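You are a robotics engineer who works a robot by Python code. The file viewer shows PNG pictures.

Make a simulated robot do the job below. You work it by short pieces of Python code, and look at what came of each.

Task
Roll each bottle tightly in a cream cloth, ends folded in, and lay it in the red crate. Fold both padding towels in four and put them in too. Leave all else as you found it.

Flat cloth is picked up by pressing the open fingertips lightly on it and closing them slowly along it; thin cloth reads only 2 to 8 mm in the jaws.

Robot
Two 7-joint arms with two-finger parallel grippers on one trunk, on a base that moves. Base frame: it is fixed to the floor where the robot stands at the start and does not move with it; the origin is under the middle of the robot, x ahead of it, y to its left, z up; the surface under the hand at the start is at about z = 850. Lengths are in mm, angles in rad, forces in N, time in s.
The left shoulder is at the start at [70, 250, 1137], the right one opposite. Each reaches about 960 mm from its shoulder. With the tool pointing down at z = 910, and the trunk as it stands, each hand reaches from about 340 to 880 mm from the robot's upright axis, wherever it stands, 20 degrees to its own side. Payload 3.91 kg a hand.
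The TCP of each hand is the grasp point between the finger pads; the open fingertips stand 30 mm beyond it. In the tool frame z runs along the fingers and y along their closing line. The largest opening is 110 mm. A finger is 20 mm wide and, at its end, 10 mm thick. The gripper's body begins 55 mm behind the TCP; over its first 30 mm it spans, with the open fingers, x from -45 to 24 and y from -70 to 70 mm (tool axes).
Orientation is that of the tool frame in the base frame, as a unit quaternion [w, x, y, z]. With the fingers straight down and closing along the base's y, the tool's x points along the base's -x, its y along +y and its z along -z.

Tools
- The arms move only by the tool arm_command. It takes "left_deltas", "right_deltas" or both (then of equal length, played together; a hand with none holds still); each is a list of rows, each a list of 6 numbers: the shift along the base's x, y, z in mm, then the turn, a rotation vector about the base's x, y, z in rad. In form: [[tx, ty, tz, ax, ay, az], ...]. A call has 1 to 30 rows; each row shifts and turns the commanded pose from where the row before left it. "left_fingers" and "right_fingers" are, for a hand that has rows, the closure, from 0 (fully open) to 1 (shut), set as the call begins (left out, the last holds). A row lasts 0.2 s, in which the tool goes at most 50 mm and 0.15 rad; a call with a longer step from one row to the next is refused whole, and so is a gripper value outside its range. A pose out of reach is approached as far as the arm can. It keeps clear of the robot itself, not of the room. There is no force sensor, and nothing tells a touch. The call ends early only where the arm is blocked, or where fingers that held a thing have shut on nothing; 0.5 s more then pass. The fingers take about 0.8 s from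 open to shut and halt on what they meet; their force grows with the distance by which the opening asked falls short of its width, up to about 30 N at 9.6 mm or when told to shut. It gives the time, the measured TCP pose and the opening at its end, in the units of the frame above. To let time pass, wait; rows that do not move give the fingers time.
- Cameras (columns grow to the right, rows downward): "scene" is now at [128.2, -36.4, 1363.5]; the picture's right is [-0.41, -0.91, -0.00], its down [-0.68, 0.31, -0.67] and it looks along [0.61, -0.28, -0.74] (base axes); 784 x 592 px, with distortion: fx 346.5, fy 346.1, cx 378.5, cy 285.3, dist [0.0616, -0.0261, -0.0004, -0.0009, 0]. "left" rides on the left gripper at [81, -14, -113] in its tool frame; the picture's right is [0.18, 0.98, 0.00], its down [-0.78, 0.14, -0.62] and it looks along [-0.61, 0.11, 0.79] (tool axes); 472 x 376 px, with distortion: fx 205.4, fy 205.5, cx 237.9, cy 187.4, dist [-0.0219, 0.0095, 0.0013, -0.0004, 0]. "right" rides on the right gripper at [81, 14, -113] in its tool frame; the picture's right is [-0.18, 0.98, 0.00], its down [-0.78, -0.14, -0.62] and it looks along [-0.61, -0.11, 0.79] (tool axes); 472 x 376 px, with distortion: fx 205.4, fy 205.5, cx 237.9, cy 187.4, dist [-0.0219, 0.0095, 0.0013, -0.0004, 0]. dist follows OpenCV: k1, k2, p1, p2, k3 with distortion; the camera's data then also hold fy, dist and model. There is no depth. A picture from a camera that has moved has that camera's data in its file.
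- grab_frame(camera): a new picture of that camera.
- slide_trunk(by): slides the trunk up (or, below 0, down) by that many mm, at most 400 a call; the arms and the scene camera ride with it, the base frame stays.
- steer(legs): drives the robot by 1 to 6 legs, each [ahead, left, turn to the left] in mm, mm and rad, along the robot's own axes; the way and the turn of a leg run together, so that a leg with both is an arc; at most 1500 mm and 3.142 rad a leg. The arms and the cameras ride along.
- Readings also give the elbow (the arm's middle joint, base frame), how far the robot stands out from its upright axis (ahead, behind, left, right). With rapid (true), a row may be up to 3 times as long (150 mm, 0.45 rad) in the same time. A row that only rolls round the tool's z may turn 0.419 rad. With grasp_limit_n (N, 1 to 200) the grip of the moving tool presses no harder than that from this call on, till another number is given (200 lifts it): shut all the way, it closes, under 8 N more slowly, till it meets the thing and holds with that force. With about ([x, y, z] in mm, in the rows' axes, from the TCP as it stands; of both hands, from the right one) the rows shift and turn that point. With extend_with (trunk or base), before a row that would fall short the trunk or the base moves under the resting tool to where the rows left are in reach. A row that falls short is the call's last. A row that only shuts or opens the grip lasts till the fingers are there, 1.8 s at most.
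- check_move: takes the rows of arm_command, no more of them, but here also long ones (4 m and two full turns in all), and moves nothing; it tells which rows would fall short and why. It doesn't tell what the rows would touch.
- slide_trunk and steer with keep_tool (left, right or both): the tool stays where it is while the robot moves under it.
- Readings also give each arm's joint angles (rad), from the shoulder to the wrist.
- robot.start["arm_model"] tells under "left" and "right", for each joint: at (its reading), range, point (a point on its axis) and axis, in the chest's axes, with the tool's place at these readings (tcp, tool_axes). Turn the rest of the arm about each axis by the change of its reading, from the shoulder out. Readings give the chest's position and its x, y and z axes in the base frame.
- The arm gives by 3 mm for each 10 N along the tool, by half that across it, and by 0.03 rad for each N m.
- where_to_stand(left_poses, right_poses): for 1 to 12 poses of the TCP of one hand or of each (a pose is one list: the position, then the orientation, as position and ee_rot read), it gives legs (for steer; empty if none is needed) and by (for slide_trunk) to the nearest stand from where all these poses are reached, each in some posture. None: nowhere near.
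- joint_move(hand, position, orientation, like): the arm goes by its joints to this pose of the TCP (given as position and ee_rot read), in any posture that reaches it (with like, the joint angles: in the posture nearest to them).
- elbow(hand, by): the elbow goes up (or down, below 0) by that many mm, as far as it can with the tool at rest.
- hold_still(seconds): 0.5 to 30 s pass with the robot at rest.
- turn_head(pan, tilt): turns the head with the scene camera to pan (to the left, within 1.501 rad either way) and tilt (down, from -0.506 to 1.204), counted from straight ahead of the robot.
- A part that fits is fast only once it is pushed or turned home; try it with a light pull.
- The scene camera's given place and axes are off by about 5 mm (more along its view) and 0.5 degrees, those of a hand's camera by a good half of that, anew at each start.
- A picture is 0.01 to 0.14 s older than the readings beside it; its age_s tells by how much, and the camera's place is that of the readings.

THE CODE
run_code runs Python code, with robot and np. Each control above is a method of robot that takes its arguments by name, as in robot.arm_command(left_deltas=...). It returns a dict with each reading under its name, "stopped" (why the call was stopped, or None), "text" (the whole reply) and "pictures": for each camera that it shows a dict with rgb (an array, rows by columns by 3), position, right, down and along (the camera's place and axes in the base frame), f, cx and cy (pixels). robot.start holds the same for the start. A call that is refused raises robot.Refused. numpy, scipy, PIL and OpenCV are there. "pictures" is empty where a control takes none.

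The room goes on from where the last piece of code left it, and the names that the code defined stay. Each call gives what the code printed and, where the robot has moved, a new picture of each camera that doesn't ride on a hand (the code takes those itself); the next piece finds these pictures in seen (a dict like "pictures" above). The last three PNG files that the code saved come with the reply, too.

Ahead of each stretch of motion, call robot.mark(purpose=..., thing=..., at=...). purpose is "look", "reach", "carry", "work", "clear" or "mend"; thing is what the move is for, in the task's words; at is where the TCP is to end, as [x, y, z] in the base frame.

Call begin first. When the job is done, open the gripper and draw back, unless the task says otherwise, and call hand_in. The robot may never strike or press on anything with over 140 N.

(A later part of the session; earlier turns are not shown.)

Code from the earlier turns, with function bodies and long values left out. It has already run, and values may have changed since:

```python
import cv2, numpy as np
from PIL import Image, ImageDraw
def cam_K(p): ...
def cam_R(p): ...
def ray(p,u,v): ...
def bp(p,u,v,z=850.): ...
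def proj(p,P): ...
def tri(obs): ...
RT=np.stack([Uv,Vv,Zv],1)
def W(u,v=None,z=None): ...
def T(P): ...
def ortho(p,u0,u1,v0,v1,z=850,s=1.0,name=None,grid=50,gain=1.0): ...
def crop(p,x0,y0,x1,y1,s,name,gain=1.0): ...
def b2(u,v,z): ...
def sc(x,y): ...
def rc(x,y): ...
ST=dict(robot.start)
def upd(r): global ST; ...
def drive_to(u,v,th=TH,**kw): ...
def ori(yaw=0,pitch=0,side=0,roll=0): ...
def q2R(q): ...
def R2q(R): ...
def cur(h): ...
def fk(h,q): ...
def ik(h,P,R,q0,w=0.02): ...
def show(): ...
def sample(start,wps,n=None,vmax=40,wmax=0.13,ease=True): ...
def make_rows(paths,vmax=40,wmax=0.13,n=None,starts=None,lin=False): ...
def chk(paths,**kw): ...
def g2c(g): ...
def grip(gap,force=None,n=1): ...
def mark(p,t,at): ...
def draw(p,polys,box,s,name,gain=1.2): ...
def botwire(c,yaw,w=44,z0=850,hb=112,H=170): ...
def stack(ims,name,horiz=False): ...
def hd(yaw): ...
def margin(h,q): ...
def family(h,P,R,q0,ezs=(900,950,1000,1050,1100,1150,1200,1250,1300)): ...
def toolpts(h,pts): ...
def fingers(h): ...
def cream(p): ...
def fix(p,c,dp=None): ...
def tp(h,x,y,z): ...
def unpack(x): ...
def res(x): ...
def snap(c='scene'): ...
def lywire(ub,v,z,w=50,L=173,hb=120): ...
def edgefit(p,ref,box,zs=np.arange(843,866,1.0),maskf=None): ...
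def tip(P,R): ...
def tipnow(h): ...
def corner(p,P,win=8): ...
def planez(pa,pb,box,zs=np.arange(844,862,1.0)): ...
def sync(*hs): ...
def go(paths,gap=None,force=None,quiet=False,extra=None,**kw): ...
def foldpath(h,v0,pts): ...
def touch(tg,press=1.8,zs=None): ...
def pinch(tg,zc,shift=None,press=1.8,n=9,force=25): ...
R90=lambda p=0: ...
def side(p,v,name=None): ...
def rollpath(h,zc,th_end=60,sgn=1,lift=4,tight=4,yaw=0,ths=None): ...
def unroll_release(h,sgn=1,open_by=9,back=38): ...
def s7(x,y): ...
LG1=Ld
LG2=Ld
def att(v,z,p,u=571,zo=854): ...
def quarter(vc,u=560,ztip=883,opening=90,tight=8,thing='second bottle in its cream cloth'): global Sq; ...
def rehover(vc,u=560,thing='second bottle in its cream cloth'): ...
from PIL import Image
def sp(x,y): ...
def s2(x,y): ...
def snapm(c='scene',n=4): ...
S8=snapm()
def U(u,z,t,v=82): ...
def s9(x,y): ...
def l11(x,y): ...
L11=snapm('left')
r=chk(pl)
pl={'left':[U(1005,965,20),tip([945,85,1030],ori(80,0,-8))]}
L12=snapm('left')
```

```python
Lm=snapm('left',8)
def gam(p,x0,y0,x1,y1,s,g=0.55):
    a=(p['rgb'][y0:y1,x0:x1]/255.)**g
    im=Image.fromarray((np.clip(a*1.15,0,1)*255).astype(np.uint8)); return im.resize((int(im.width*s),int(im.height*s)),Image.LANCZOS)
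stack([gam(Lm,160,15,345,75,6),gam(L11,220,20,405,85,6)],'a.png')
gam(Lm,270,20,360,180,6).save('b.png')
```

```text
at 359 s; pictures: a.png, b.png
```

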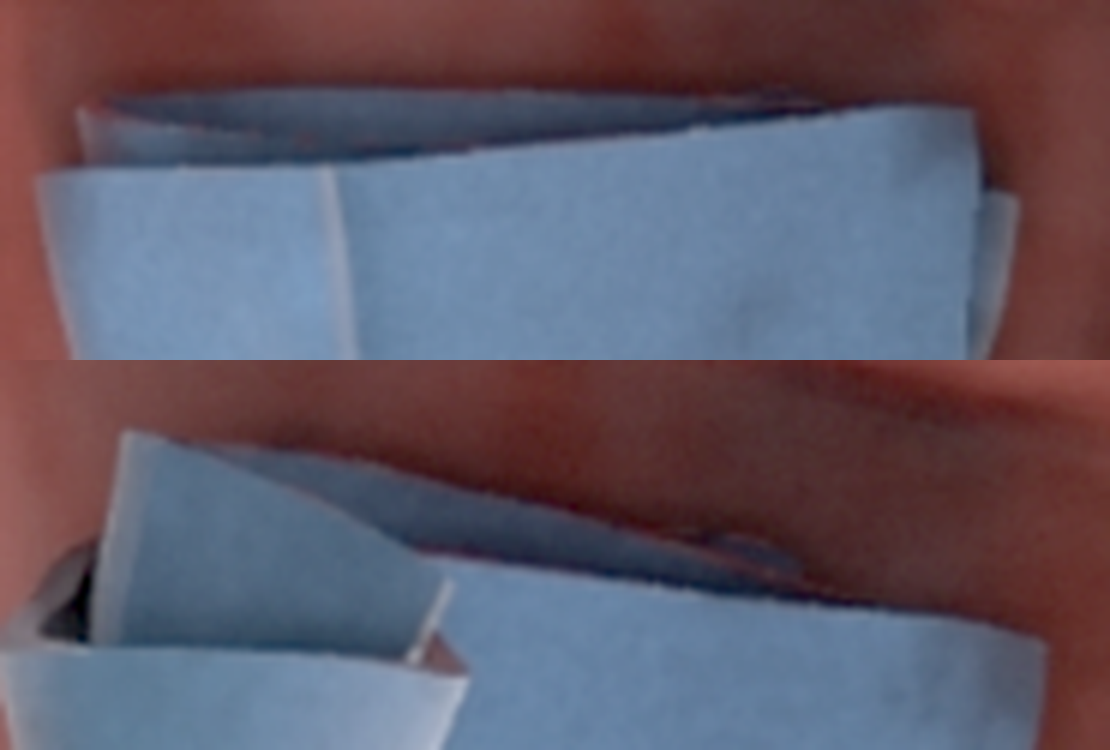

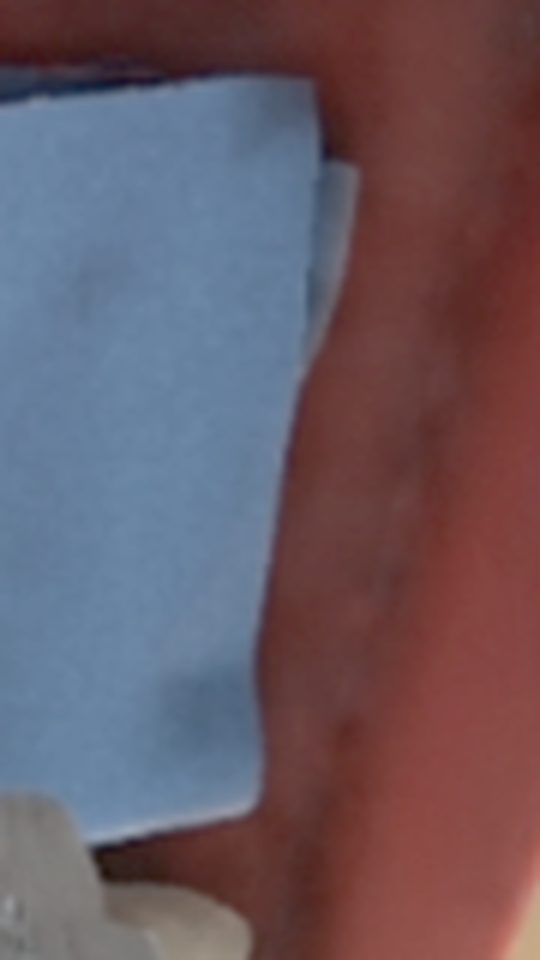

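```python
mark('reach','gray towel',[940,640,1060])
r=drive_to(148,560); sync(); show()
G0=snapm(); GL0=snapm('left')
ortho(G0,760,1090,440,780,860,3,'a.png',gain=1.6)
draw(GL0,[],(0,0,472,260),2.4,'b.png',1.3)
```

```text
base [153.  564.6] 0.001 None
left [ 939.8  654.7 1059.7] z-axis [ 0.14 -0.02 -0.99] y-axis [-0.98  0.17 -0.14] gap 42.1 q [ 1.77  0.21 -1.95  0.95 -1.29  1.3  -1.04] elb [ 610.  877. 1300.]
right [ 694.6  269.1 1039. ] z-axis [ 0.  0. -1.] y-axis [0.01 1.   0.  ] gap 34.1 q [ 1.48  1.   -1.45  1.93  1.54 -1.62  0.93] elb [ 449.  -12. 1211.]
at 363 s; pictures: scene, a.png, b.png
```

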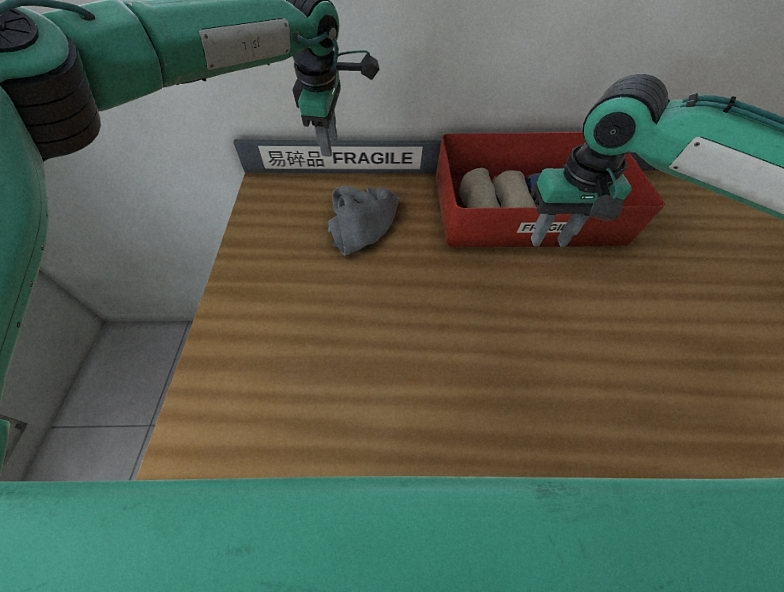

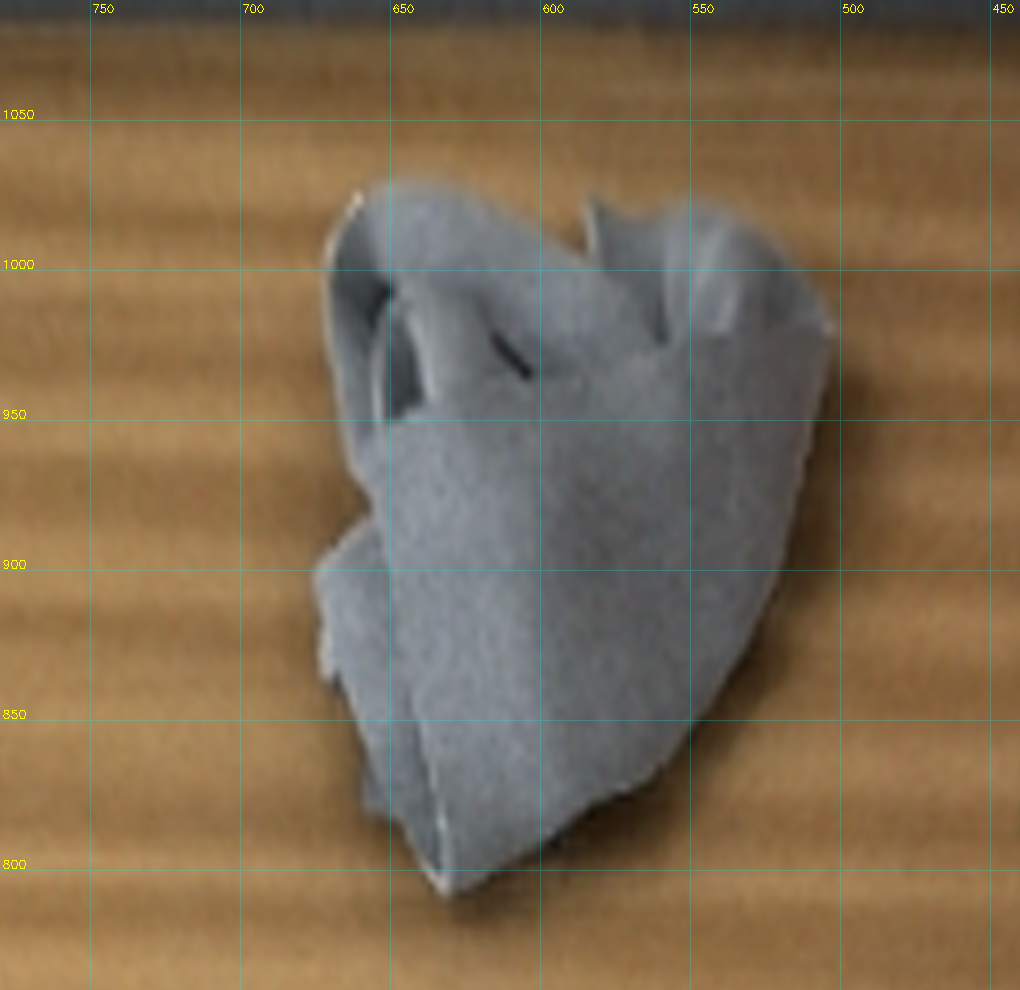

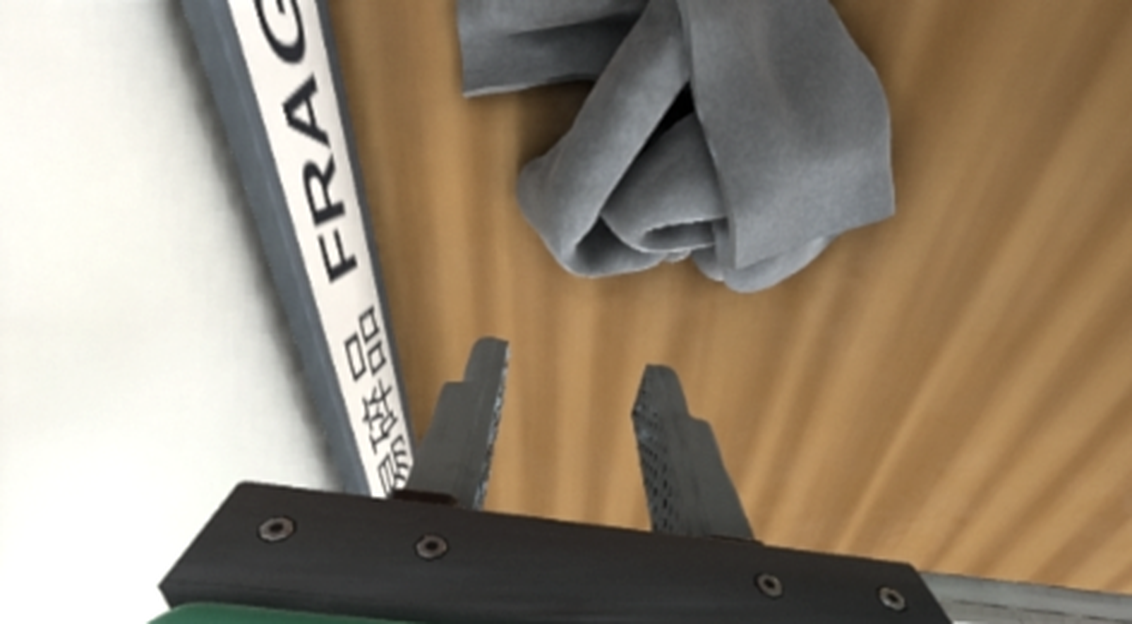

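```python
G0=snapm('scene',8); GL0=snapm('left',6)
stack([gam(G0,320,178,410,262,7,0.7),gam(S8,60,178,180,262,7,0.7)],'a.png',True)
gam(GL0,180,0,385,135,6,0.85).save('b.png')
stack([gam(LG1,0,0,472,260,2,0.85),gam(LG2,0,0,472,260,2,0.85)],'c.png')
print(T(LG1['position']),T(LG2['position']),T(GL0['position']))
print(T(bp(G0,104,320,0)),T(bp(G0,52,425,0)))
```

```text
[ 843.11662444  285.11259951 1172.54915025] [ 630.16180339  678.66564701 1186.64860886] [ 926.97470444  576.28141172 1172.0910188 ]
[1134.67480766 1826.33813911    0.        ] [ 668.46828693 1813.36137293    0.        ]
at 363 s; pictures: a.png, b.png, c.png
```

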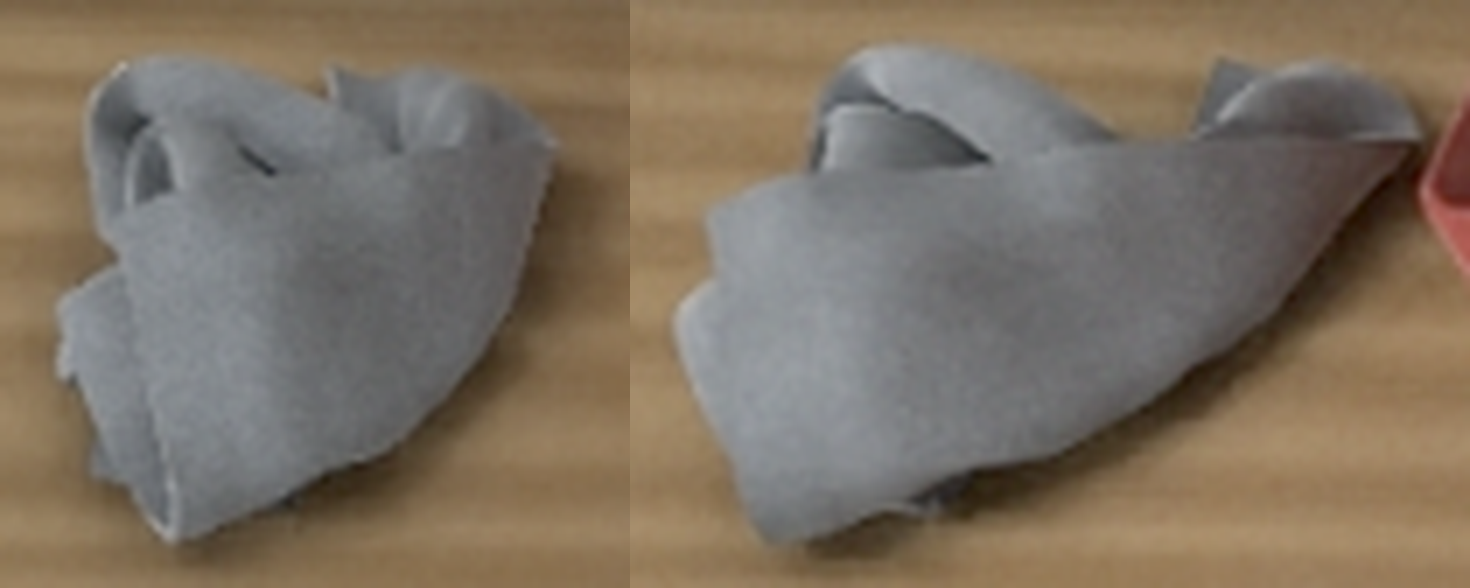

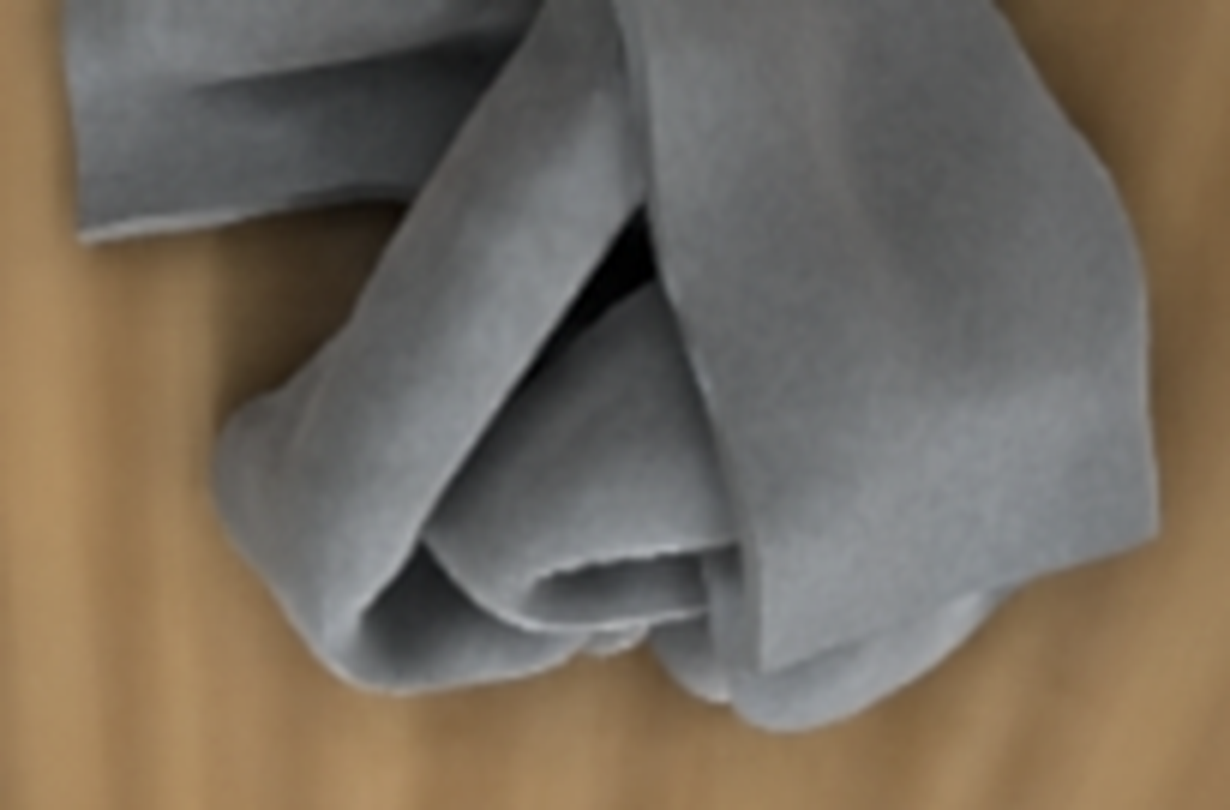

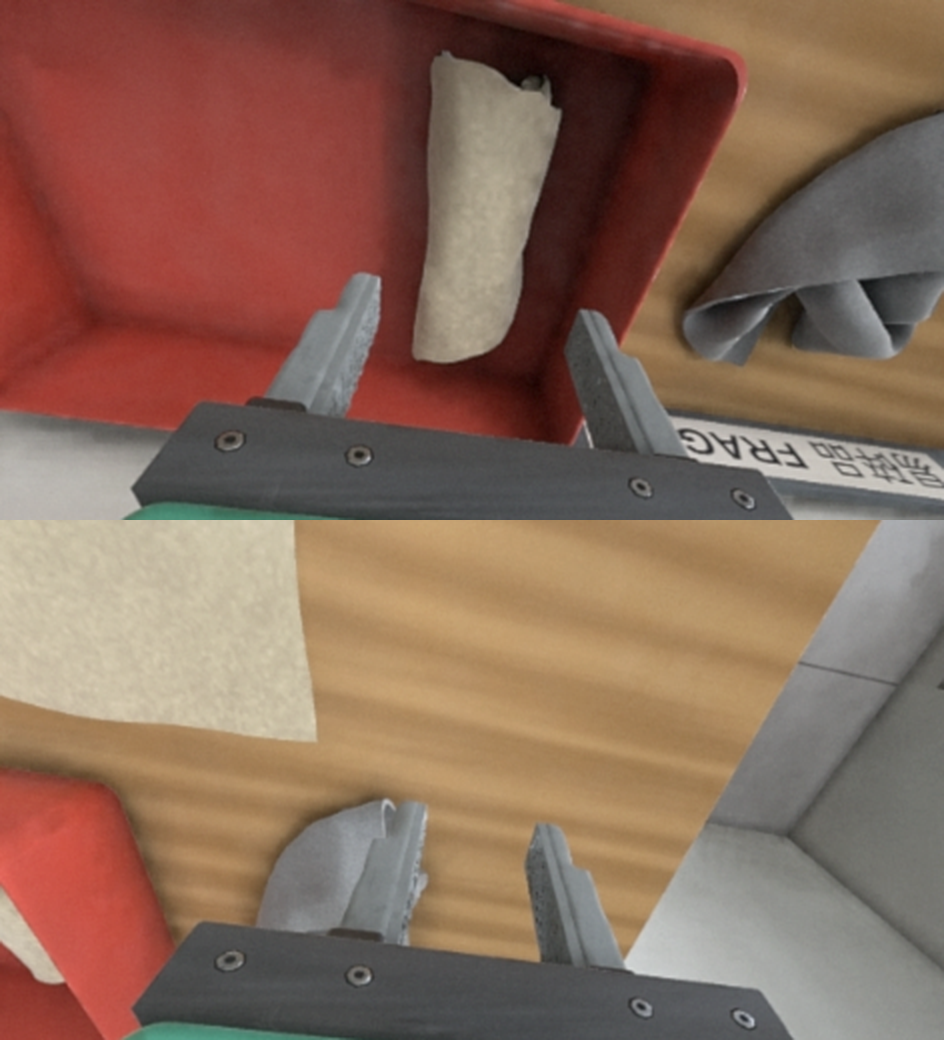

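```python
g0=lambda x,y:(G0,320+x/7-.5,178+y/7-.5); s8=lambda x,y:(S8,60+(x-630)/7-.5,178+y/7-.5); gl=lambda x,y:(GL0,180+x/6-.5,y/6-.5); lg=lambda x,y:(LG1,x/2-.5,y/2-.5)
for n_,ob in dict(P=[g0(108,232),s8(706,210),gl(762,668)],Q=[g0(333,67),s8(1221,58),gl(78,240),lg(744,365)],N=[g0(172,543),s8(772,545),gl(1158,535)],T=[g0(556,148),s8(1421,138),lg(683,318)],lobe=[g0(58,305),s8(676,312),gl(790,728)]).items():
    X,e_=tri(ob); print(n_,T(X).round(1),np.round(e_,1))
ortho(GL0,780,1060,540,700,890,4,'a.png',gain=1.3,grid=20)
```

```text
P [879.3 649.1 912.9] [3.4 3.1 2. ]
Q [1028.8  581.8  855.8] [1.3 1.3 1.4 1.6]
N [792.5 628.6 859.2] [2.9 3.7 2.2]
T [992.2 501.3 850.1] [1.6 0.9 1. ]
lobe [865.6 667.8 889.1] [2.4 1.4 1.4]
at 363 s; pictures: a.png
```

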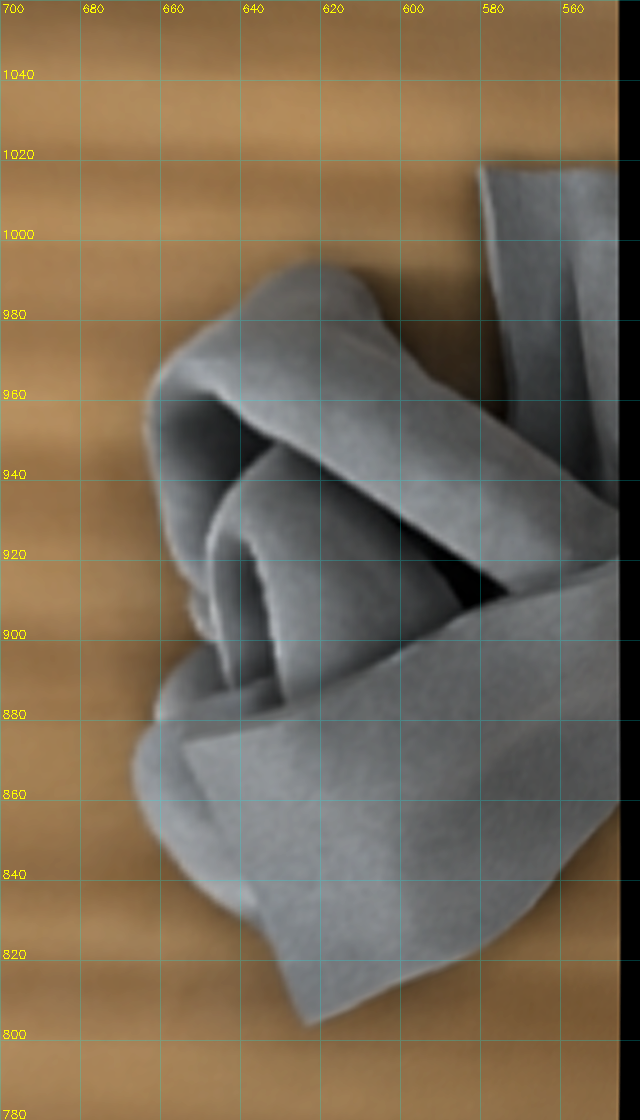

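```python
RP=ori(180,0,65); RQ=ori(45,30)
print(RP[:,2].round(2),RP[:,0].round(2),RQ[:,2].round(2))
pl={'left':[tip([905,690,1000],ori(130,0,20)),tip([875,700,945],ori(170,0,55)),tip([868,675,922],RP),tip([868,618,905],RP),tip([840,650,1000],ori(150,0,50)),tip([700,720,1200],ori(90,-40,0)),tip([700,720,1240],ori(90,-40,0))]}
r=chk(pl)
pr={'right':[tip([850,440,1030],ori(25,15)),tip([990,550,930],RQ),tip([1017,570,862],RQ),tip([1000,540,960],ori(10,20)),tip([880,450,1080],ori(-60,0)),tip([700,440,1240],ori(-135,0))]}
r=chk(pr)
```

```text
[-0.   -0.91 -0.42] [ 1. -0.  0.] [ 0.35  0.35 -0.87]
35 rows: every row is in reach
42 rows: right hand would fall short: row 10, 11, 12, 13, 14, 15, 16, 17, 18, 19, 20, 21 (row 10: the arm would meet the other arm; short by 3.0 mm and 0.017 rad; another posture of the arm reaches the last pose; with extend_with the robot looks for a place from which the rows are in reach)
at 363 s; pictures: scene
```

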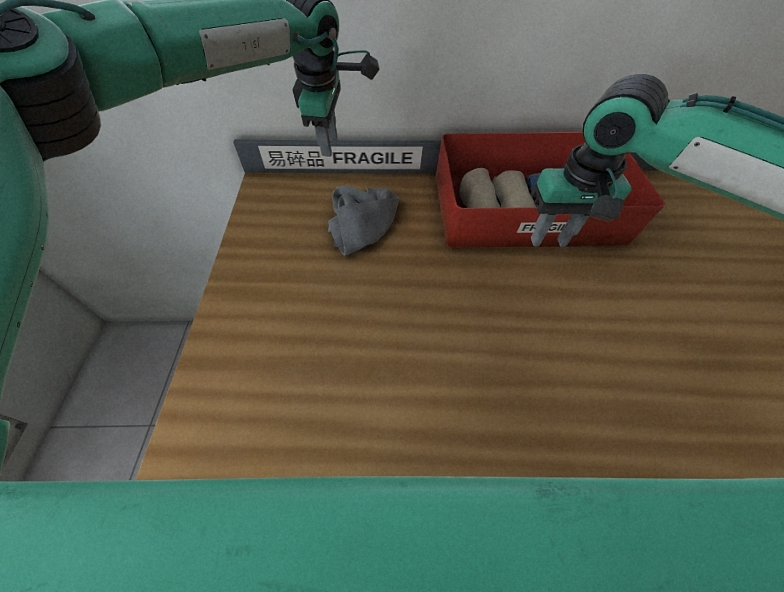

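```python
pl={'left':[tip([905,700,1005],ori(125,0,20)),tip([878,715,965],ori(165,0,52)),tip([868,690,925],RP)],
    'right':[tip([790,380,1030],ori(15,10)),tip([915,490,1010],ori(35,24)),tip([1003,556,900],RQ)]}
ex={'left':pl['left']+[tip([868,618,905],RP),tip([850,640,990],ori(160,0,55)),tip([780,690,1100],ori(120,-20,30)),tip([700,720,1240],ori(90,-40,0))],
    'right':pl['right']+[tip([1017,570,862],RQ),tip([1000,540,960],ori(10,20)),tip([880,450,1080],ori(-60,0)),tip([700,440,1240],ori(-135,0))]}
r=chk(ex)
if 'every row' in r['text']:
    mark('reach','gray towel',[1000,555,925])
    go(pl,gap={'left':34,'right':32},vmax=38)
    GL1=snapm('left'); GR1=snapm('right'); G1=snapm()
    draw(GL1,fingers('left'),(80,40,380,230),3.6,'a.png',1.3)
    draw(GR1,fingers('right'),(90,40,390,230),3.6,'b.png',1.3)
```

```text
51 rows: every row is in reach
left 19 rows -> tcp [867.6 717.3 937.5] tip [867.7 690.1 924.8] err [-0.4  0.1 -0.2] 0.002 gap 34.1 t 367.7
right 19 rows -> tcp [992.4 547.  926.2] tip [1003.   557.5  900.1] err [-0.   1.7  0.2] 0.007 gap 31.2 t 367.7
at 368 s; pictures: scene, a.png, b.png
```

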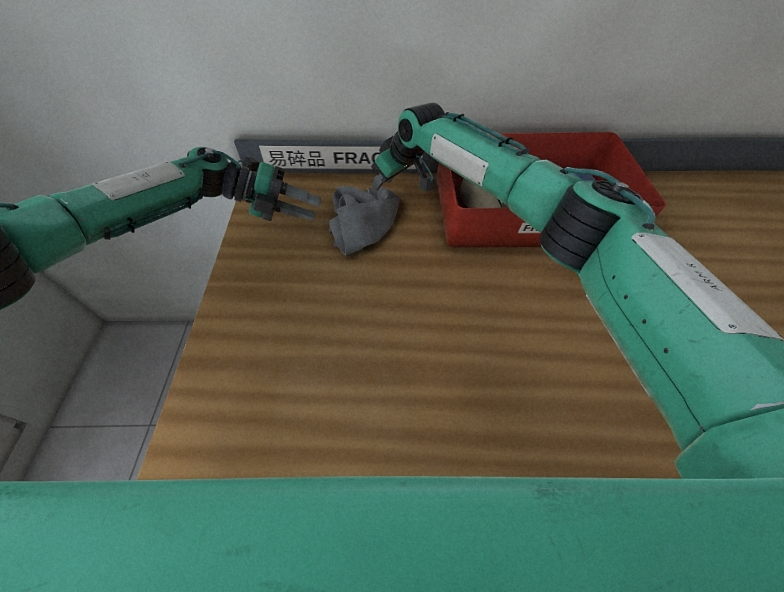

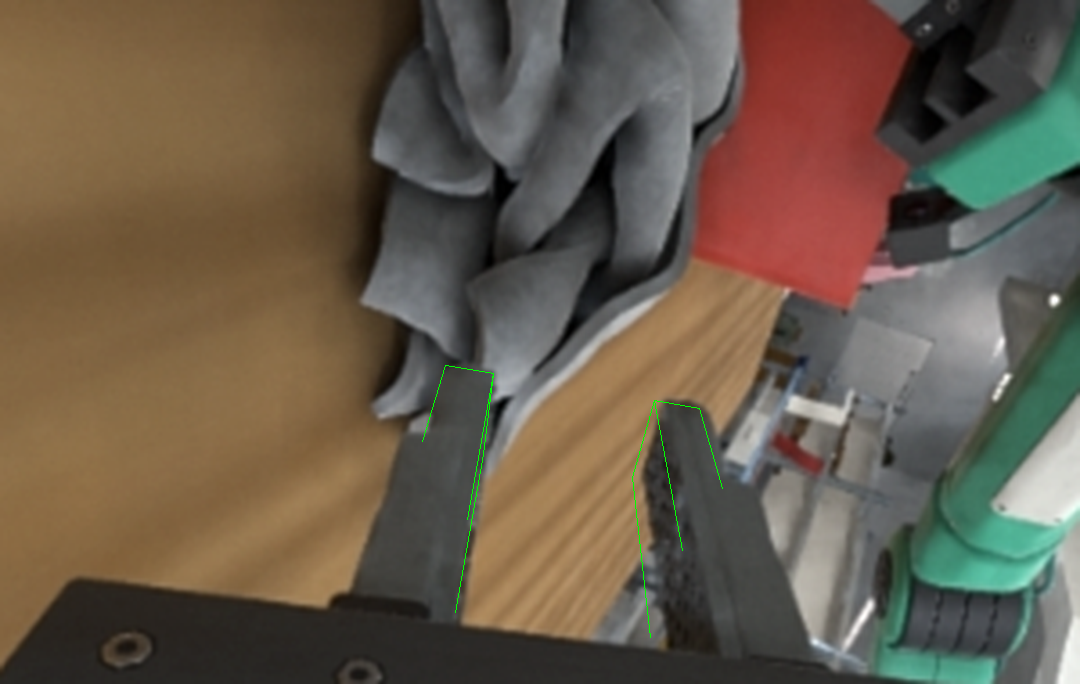

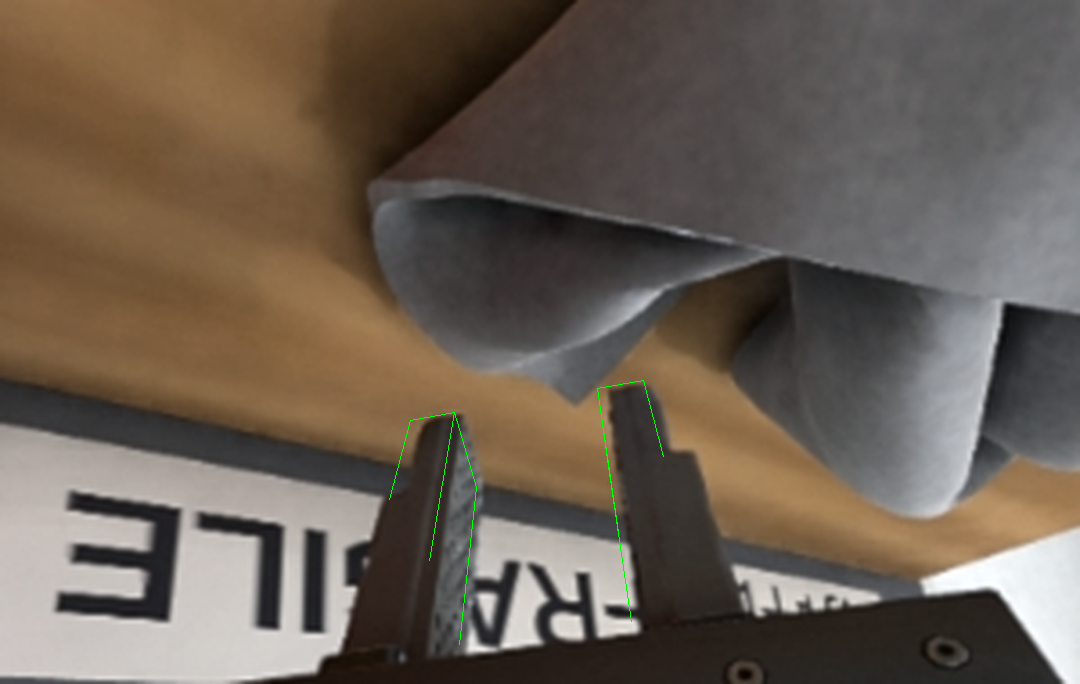

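```python
gr=lambda x,y:(GR1,90+x/3.6-.5,40+y/3.6-.5)
X,e_=tri([gr(578,403),gl(78,240),g0(333,67)]); print('Q',T(X).round(1),np.round(e_,1)); print(T(bp(*gr(578,403),857)))
im=gam(GL1,170,60,310,190,7,0.8); d=ImageDraw.Draw(im)
for Pn,c in[((879,649,913),'red'),((865.6,667.8,889),'yellow'),((792.5,628.6,859),'cyan')]:
    uv=(proj(GL1,W(Pn))[0]-[170,60]+.5)*7; d.ellipse([uv[0]-4,uv[1]-4,uv[0]+4,uv[1]+4],outline=c)
# epipolar line of P from the top view
for z in range(885,930,5):
    uv=(proj(GL1,bp(*gl(762,668),z))[0]-[170,60]+.5)*7; d.text(tuple(uv),str(z%100),fill='lime'); d.ellipse([uv[0]-1,uv[1]-1,uv[0]+1,uv[1]+1],outline='lime')
im.save('a.png')
print(T(GL1['position']),T(GR1['position']))
```

```text
Q [1020.4  583.5  869.2] [4.9 5.6 5.5]
[1036.93831157  603.69177307  857.        ]
[947.61042461 823.19382964 971.68556718] [889.85160597 467.61210293 982.59045828]
at 368 s; pictures: a.png
```

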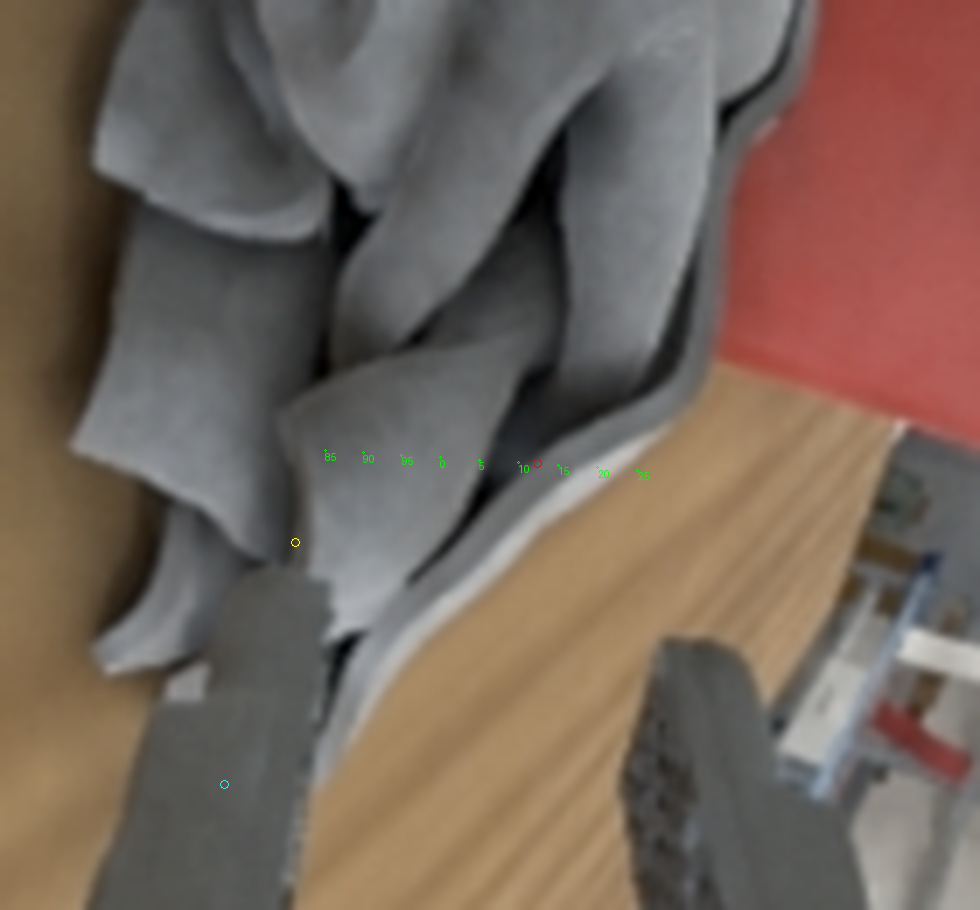

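```python
G1=snapm('scene',8)
im=gam(G1,320,170,420,262,7,0.7); d=ImageDraw.Draw(im)
for poly in fingers('right')+fingers('left'):
    uv=(proj(G1,np.array(poly)@RT.T)-[320,170]+.5)*7; d.line([tuple(x) for x in uv],fill='lime')
stack([gam(G0,320,170,420,262,7,0.7),im],'a.png',True)
GR1=snapm('right')
draw(GR1,fingers('right')+[[(1029,582,857)],[(1020,583,869)],[(992,501,853)],[(879,649,913)]],(170,80,320,190),7,'b.png',1.5)
print(ST['text'])
```

```text
time_s: 367.7
left_position: [1077.5, 326.0, 937.5]
left_ee_rot: [0.527, 0.827, -0.167, -0.105]
left_finger_gap: 34.1
left_joint angles: [1.271, 0.639, -1.595, 1.1, -0.468, 1.016, -0.089]
left_elbow: [899.0, 746.8, 1130.0]
right_position: [1126.7, 120.8, 926.2]
right_ee_rot: [0.252, -0.185, 0.949, 0.048]
right_finger_gap: 31.2
right_joint angles: [1.316, 0.122, -1.386, 0.749, 1.386, -0.97, -0.206]
right_elbow: [670.0, 27.1, 1131.0]
left joints allow a turn about the tool's z of: [3.142, -3.491]
right joints allow a turn about the tool's z of: [3.316, -2.793]
trunk travel left (down, up): [-663.0, 277.0]
robot x, y, heading: [359.3, 461.4, -0.396]
stands out: [880.0, 290.0, 540.0, 360.0]
chest position: [363.4, 461.4, 1228.2]
chest axes: [[0.9208, -0.39, -0.0051], [0.39, 0.9208, -0.0007], [0.0049, -0.0013, 1.0]]
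head pan, tilt: [-0.002, 0.948]
at 368 s; pictures: a.png, b.png
```

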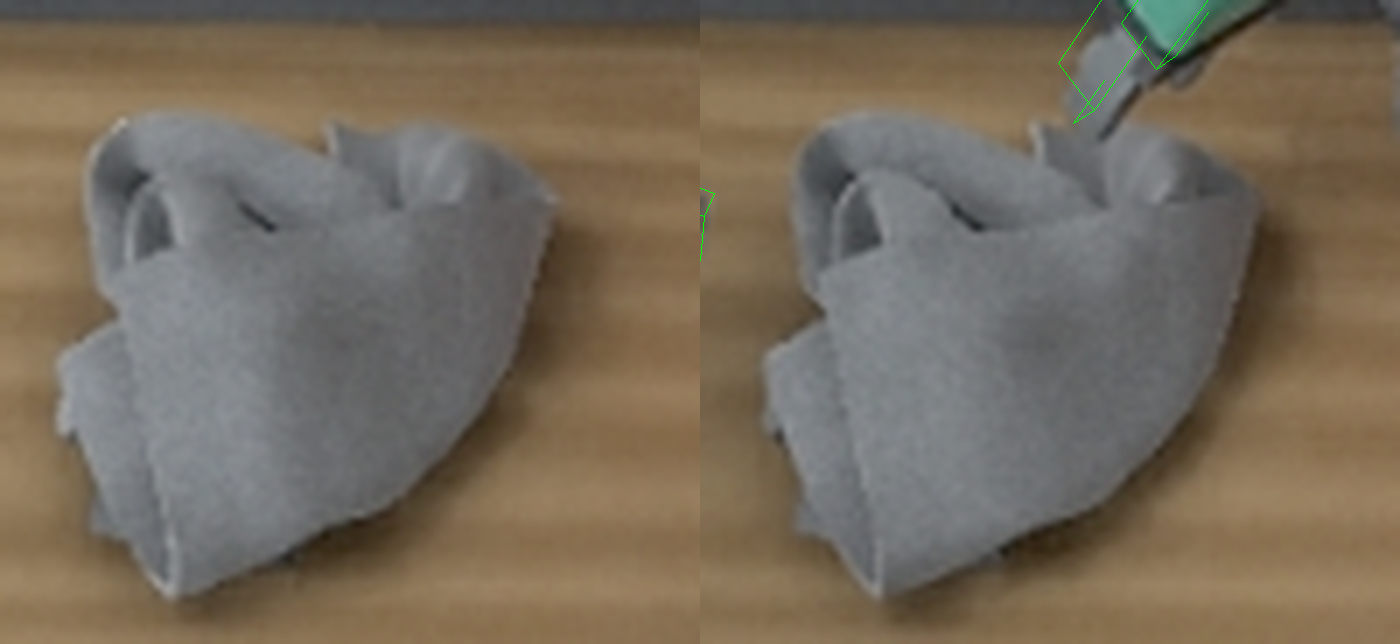

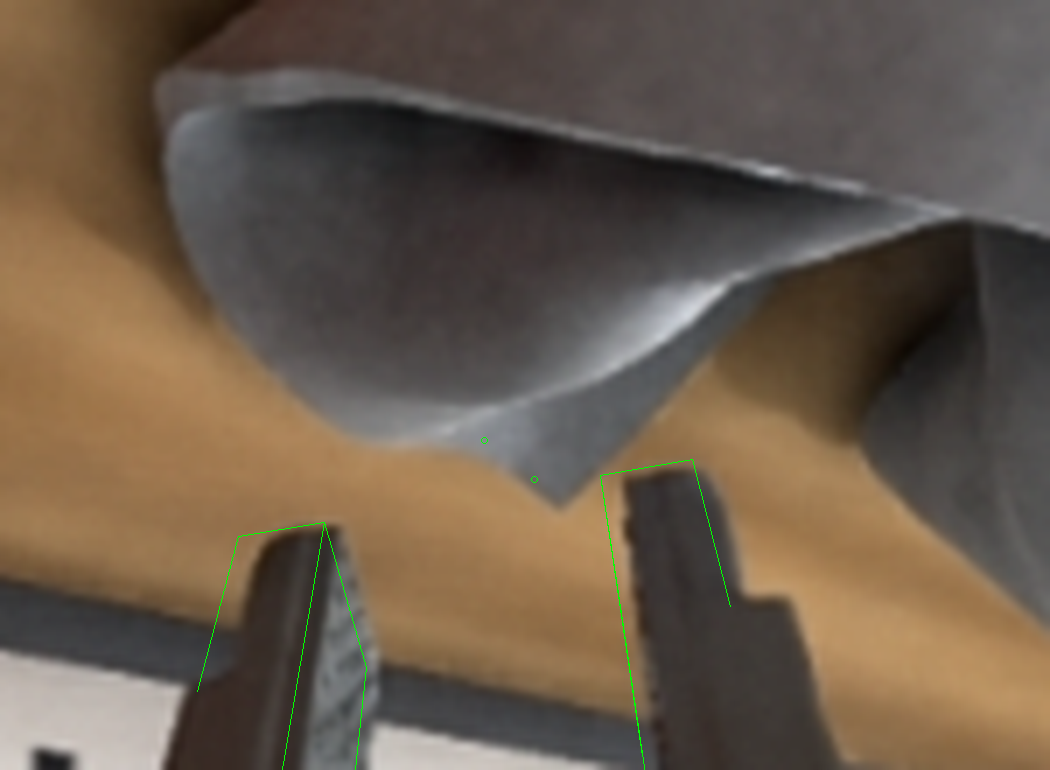

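```python
mark('reach','gray towel',[1010,571,890])
pl={'left':[tip([872,662,928],RP),tip([872,645,915],RP)],'right':[tip([1016,577,890],RQ),tip([1021,582,874],RQ)]}
go(pl,gap={'left':44,'right':34},vmax=14)
GL1=snapm('left'); GR1=snapm('right'); G1=snapm()
stack([draw(GL1,fingers('left'),(150,70,330,200),5,None,1.4),draw(GR1,fingers('right'),(160,70,340,200),5,None,1.5)],'a.png')
im=gam(G1,290,170,420,262,7,0.7); d=ImageDraw.Draw(im)
for poly in fingers('right')+fingers('left'):
    uv=(proj(G1,np.array(poly)@RT.T)-[290,170]+.5)*7; d.line([tuple(x) for x in uv],fill='lime')
im.save('b.png')
```

```text
left 4 rows -> tcp [872.2 672.  927.2] tip [872.1 644.8 914.5] err [ 0.2 -0.2 -0.5] 0.004 gap 44.2 t 369.9
right 4 rows -> tcp [1009.7  572.5  900.6] tip [1020.3  583.   874.6] err [-0.7  1.1  0.6] 0.006 gap 34.1 t 369.9
at 370 s; pictures: scene, a.png, b.png
```

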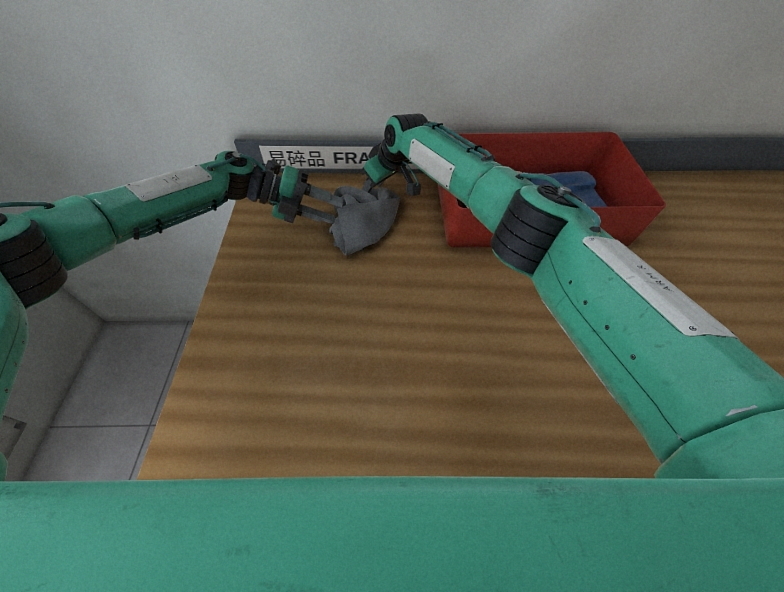

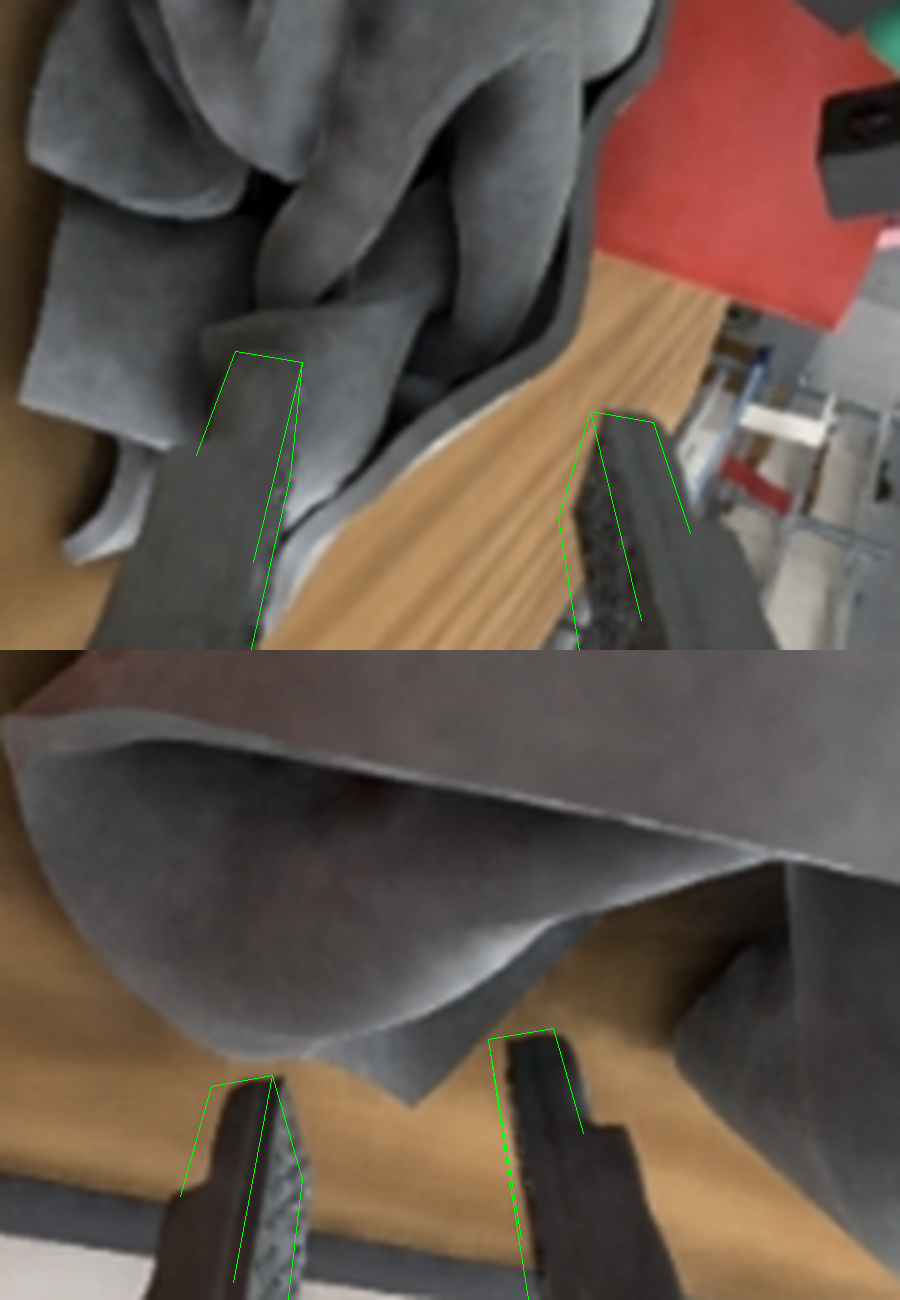

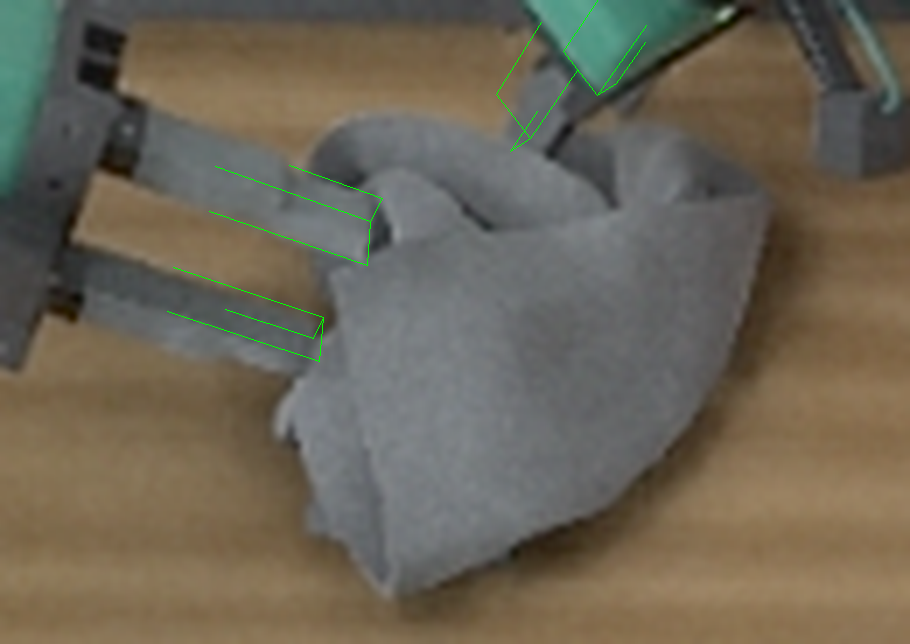

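```python
g2=lambda x,y:(GR1,160+x/5-.5-2.5,70+(y-650)/5-.5)
for z in(856,859,862):
    print(z,[T(bp(*g2(x,y),z)).round(1)[:2] for x,y in[(412,1107),(590,920),(310,1057)]])
for p in fingers('right')[:2]: print(np.round(p[1:3],1))
```

```text
856 [array([1043.4,  603.5]), array([985.9, 595.1]), array([1037.4,  576.8])]
859 [array([1039.3,  600.2]), array([983.6, 592. ]), array([1033.5,  574.3])]
862 [array([1035.3,  596.9]), array([981.2, 589. ]), array([1029.7,  571.8])]
[[1014.4  601.2  879.5]
 [1002.1  589.   869.6]]
[[1038.5  577.   879.6]
 [1026.2  564.8  869.6]]
at 370 s; pictures: none, as the robot has not moved
```

```python
mark('reach','gray towel',[873,648,932])
go({'left':[tip([873,621,920],RP)],'right':[tip([1019,580,864],RQ)]},n=4,quiet=True)
print(tipnow('right').round(1))
tg={'right':(1019,580,RQ)}
zc=touch(tg,zs={'right':863})
GL1=snapm('left'); GR1=snapm('right'); G1=snapm()
stack([draw(GL1,fingers('left'),(150,70,330,200),5,None,1.4),draw(GR1,fingers('right'),(160,70,340,200),5,None,1.5)],'a.png')
gam(G1,290,170,420,262,7,0.7).save('b.png')
```

```text
[1018.1  581.3  866.4]
contact {'right': 866.0} cmd {'right': 860.5}
at 372 s; pictures: scene, a.png, b.png
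```

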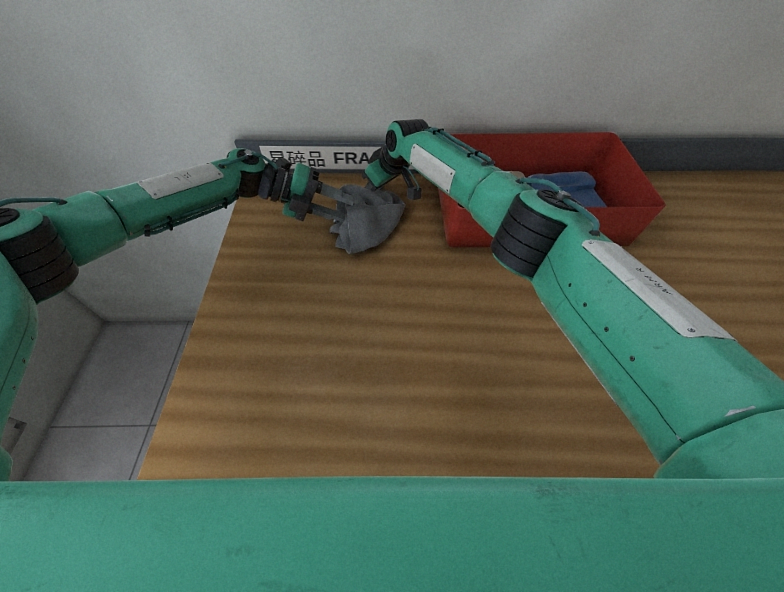

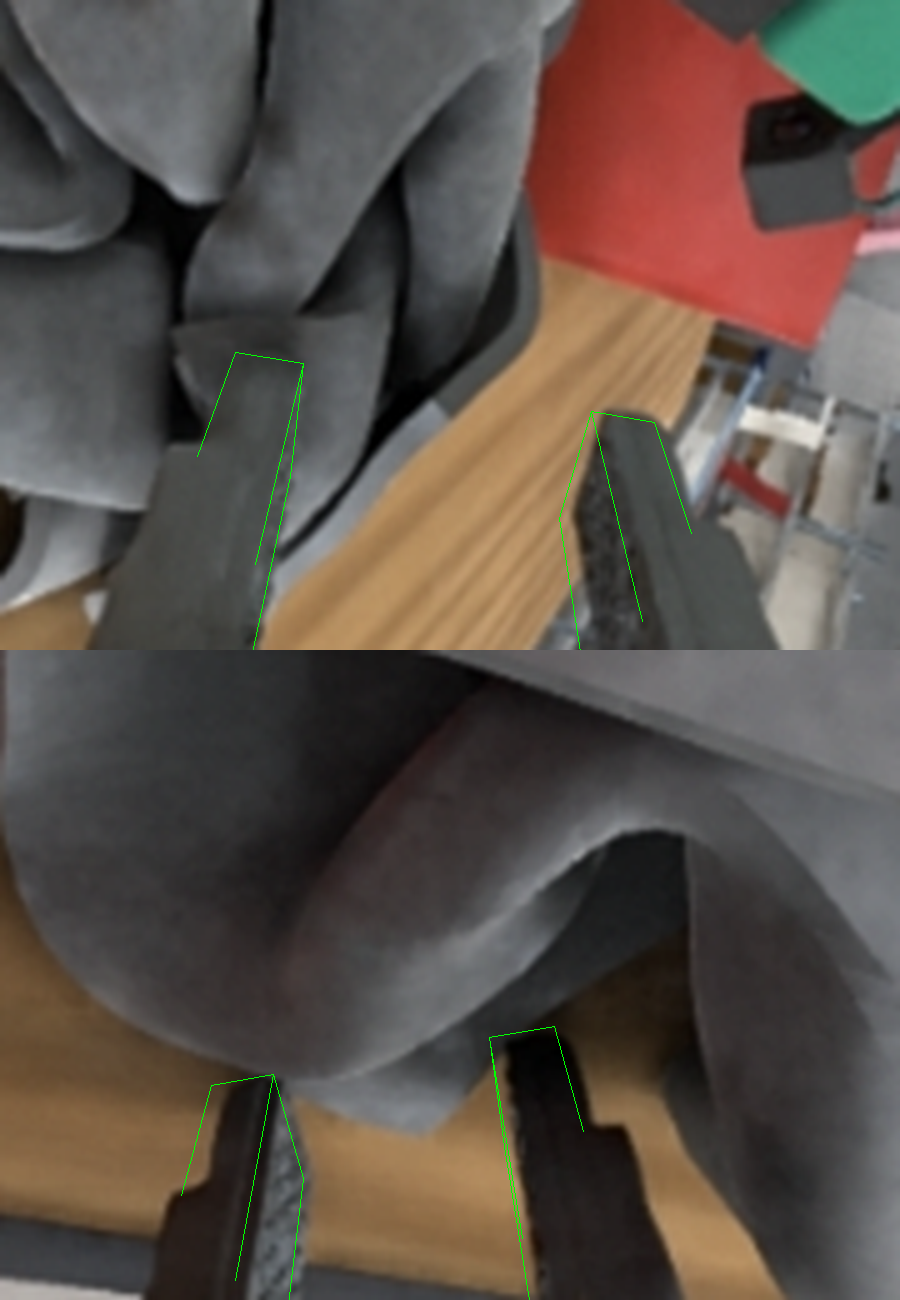

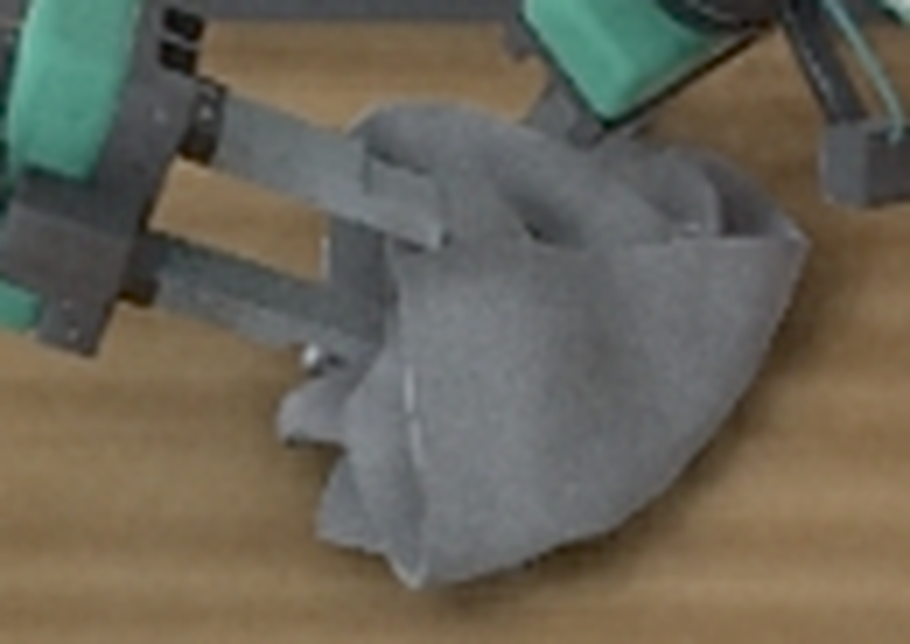

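```python
GL1=snapm('left',6)
X,e_=tri([(GL1,150+437/5-.5,70+402/5-.5),(G1,290+388/7-.5,170+250/7-.5)]); Pt=T(X); Pc,Rc=cur('left')
print(Pt.round(1),np.round(e_,1),'tool',(Rc.T@(Pt-Pc)).round(1))
gam(GL1,190,100,290,200,9,0.7).save('a.png')
im=gam(G1,320,185,380,245,14,0.7); d=ImageDraw.Draw(im)
for poly in fingers('left'):
    uv=(proj(G1,np.array(poly)@RT.T)-[320,185]+.5)*14; d.line([tuple(x) for x in uv],fill='lime')
im.save('b.png')
```

```text
[884.4 631.4 921.9] [0.5 0.5] tool [11.9 -2.7 20.4]
at 372 s; pictures: a.png, b.png
```

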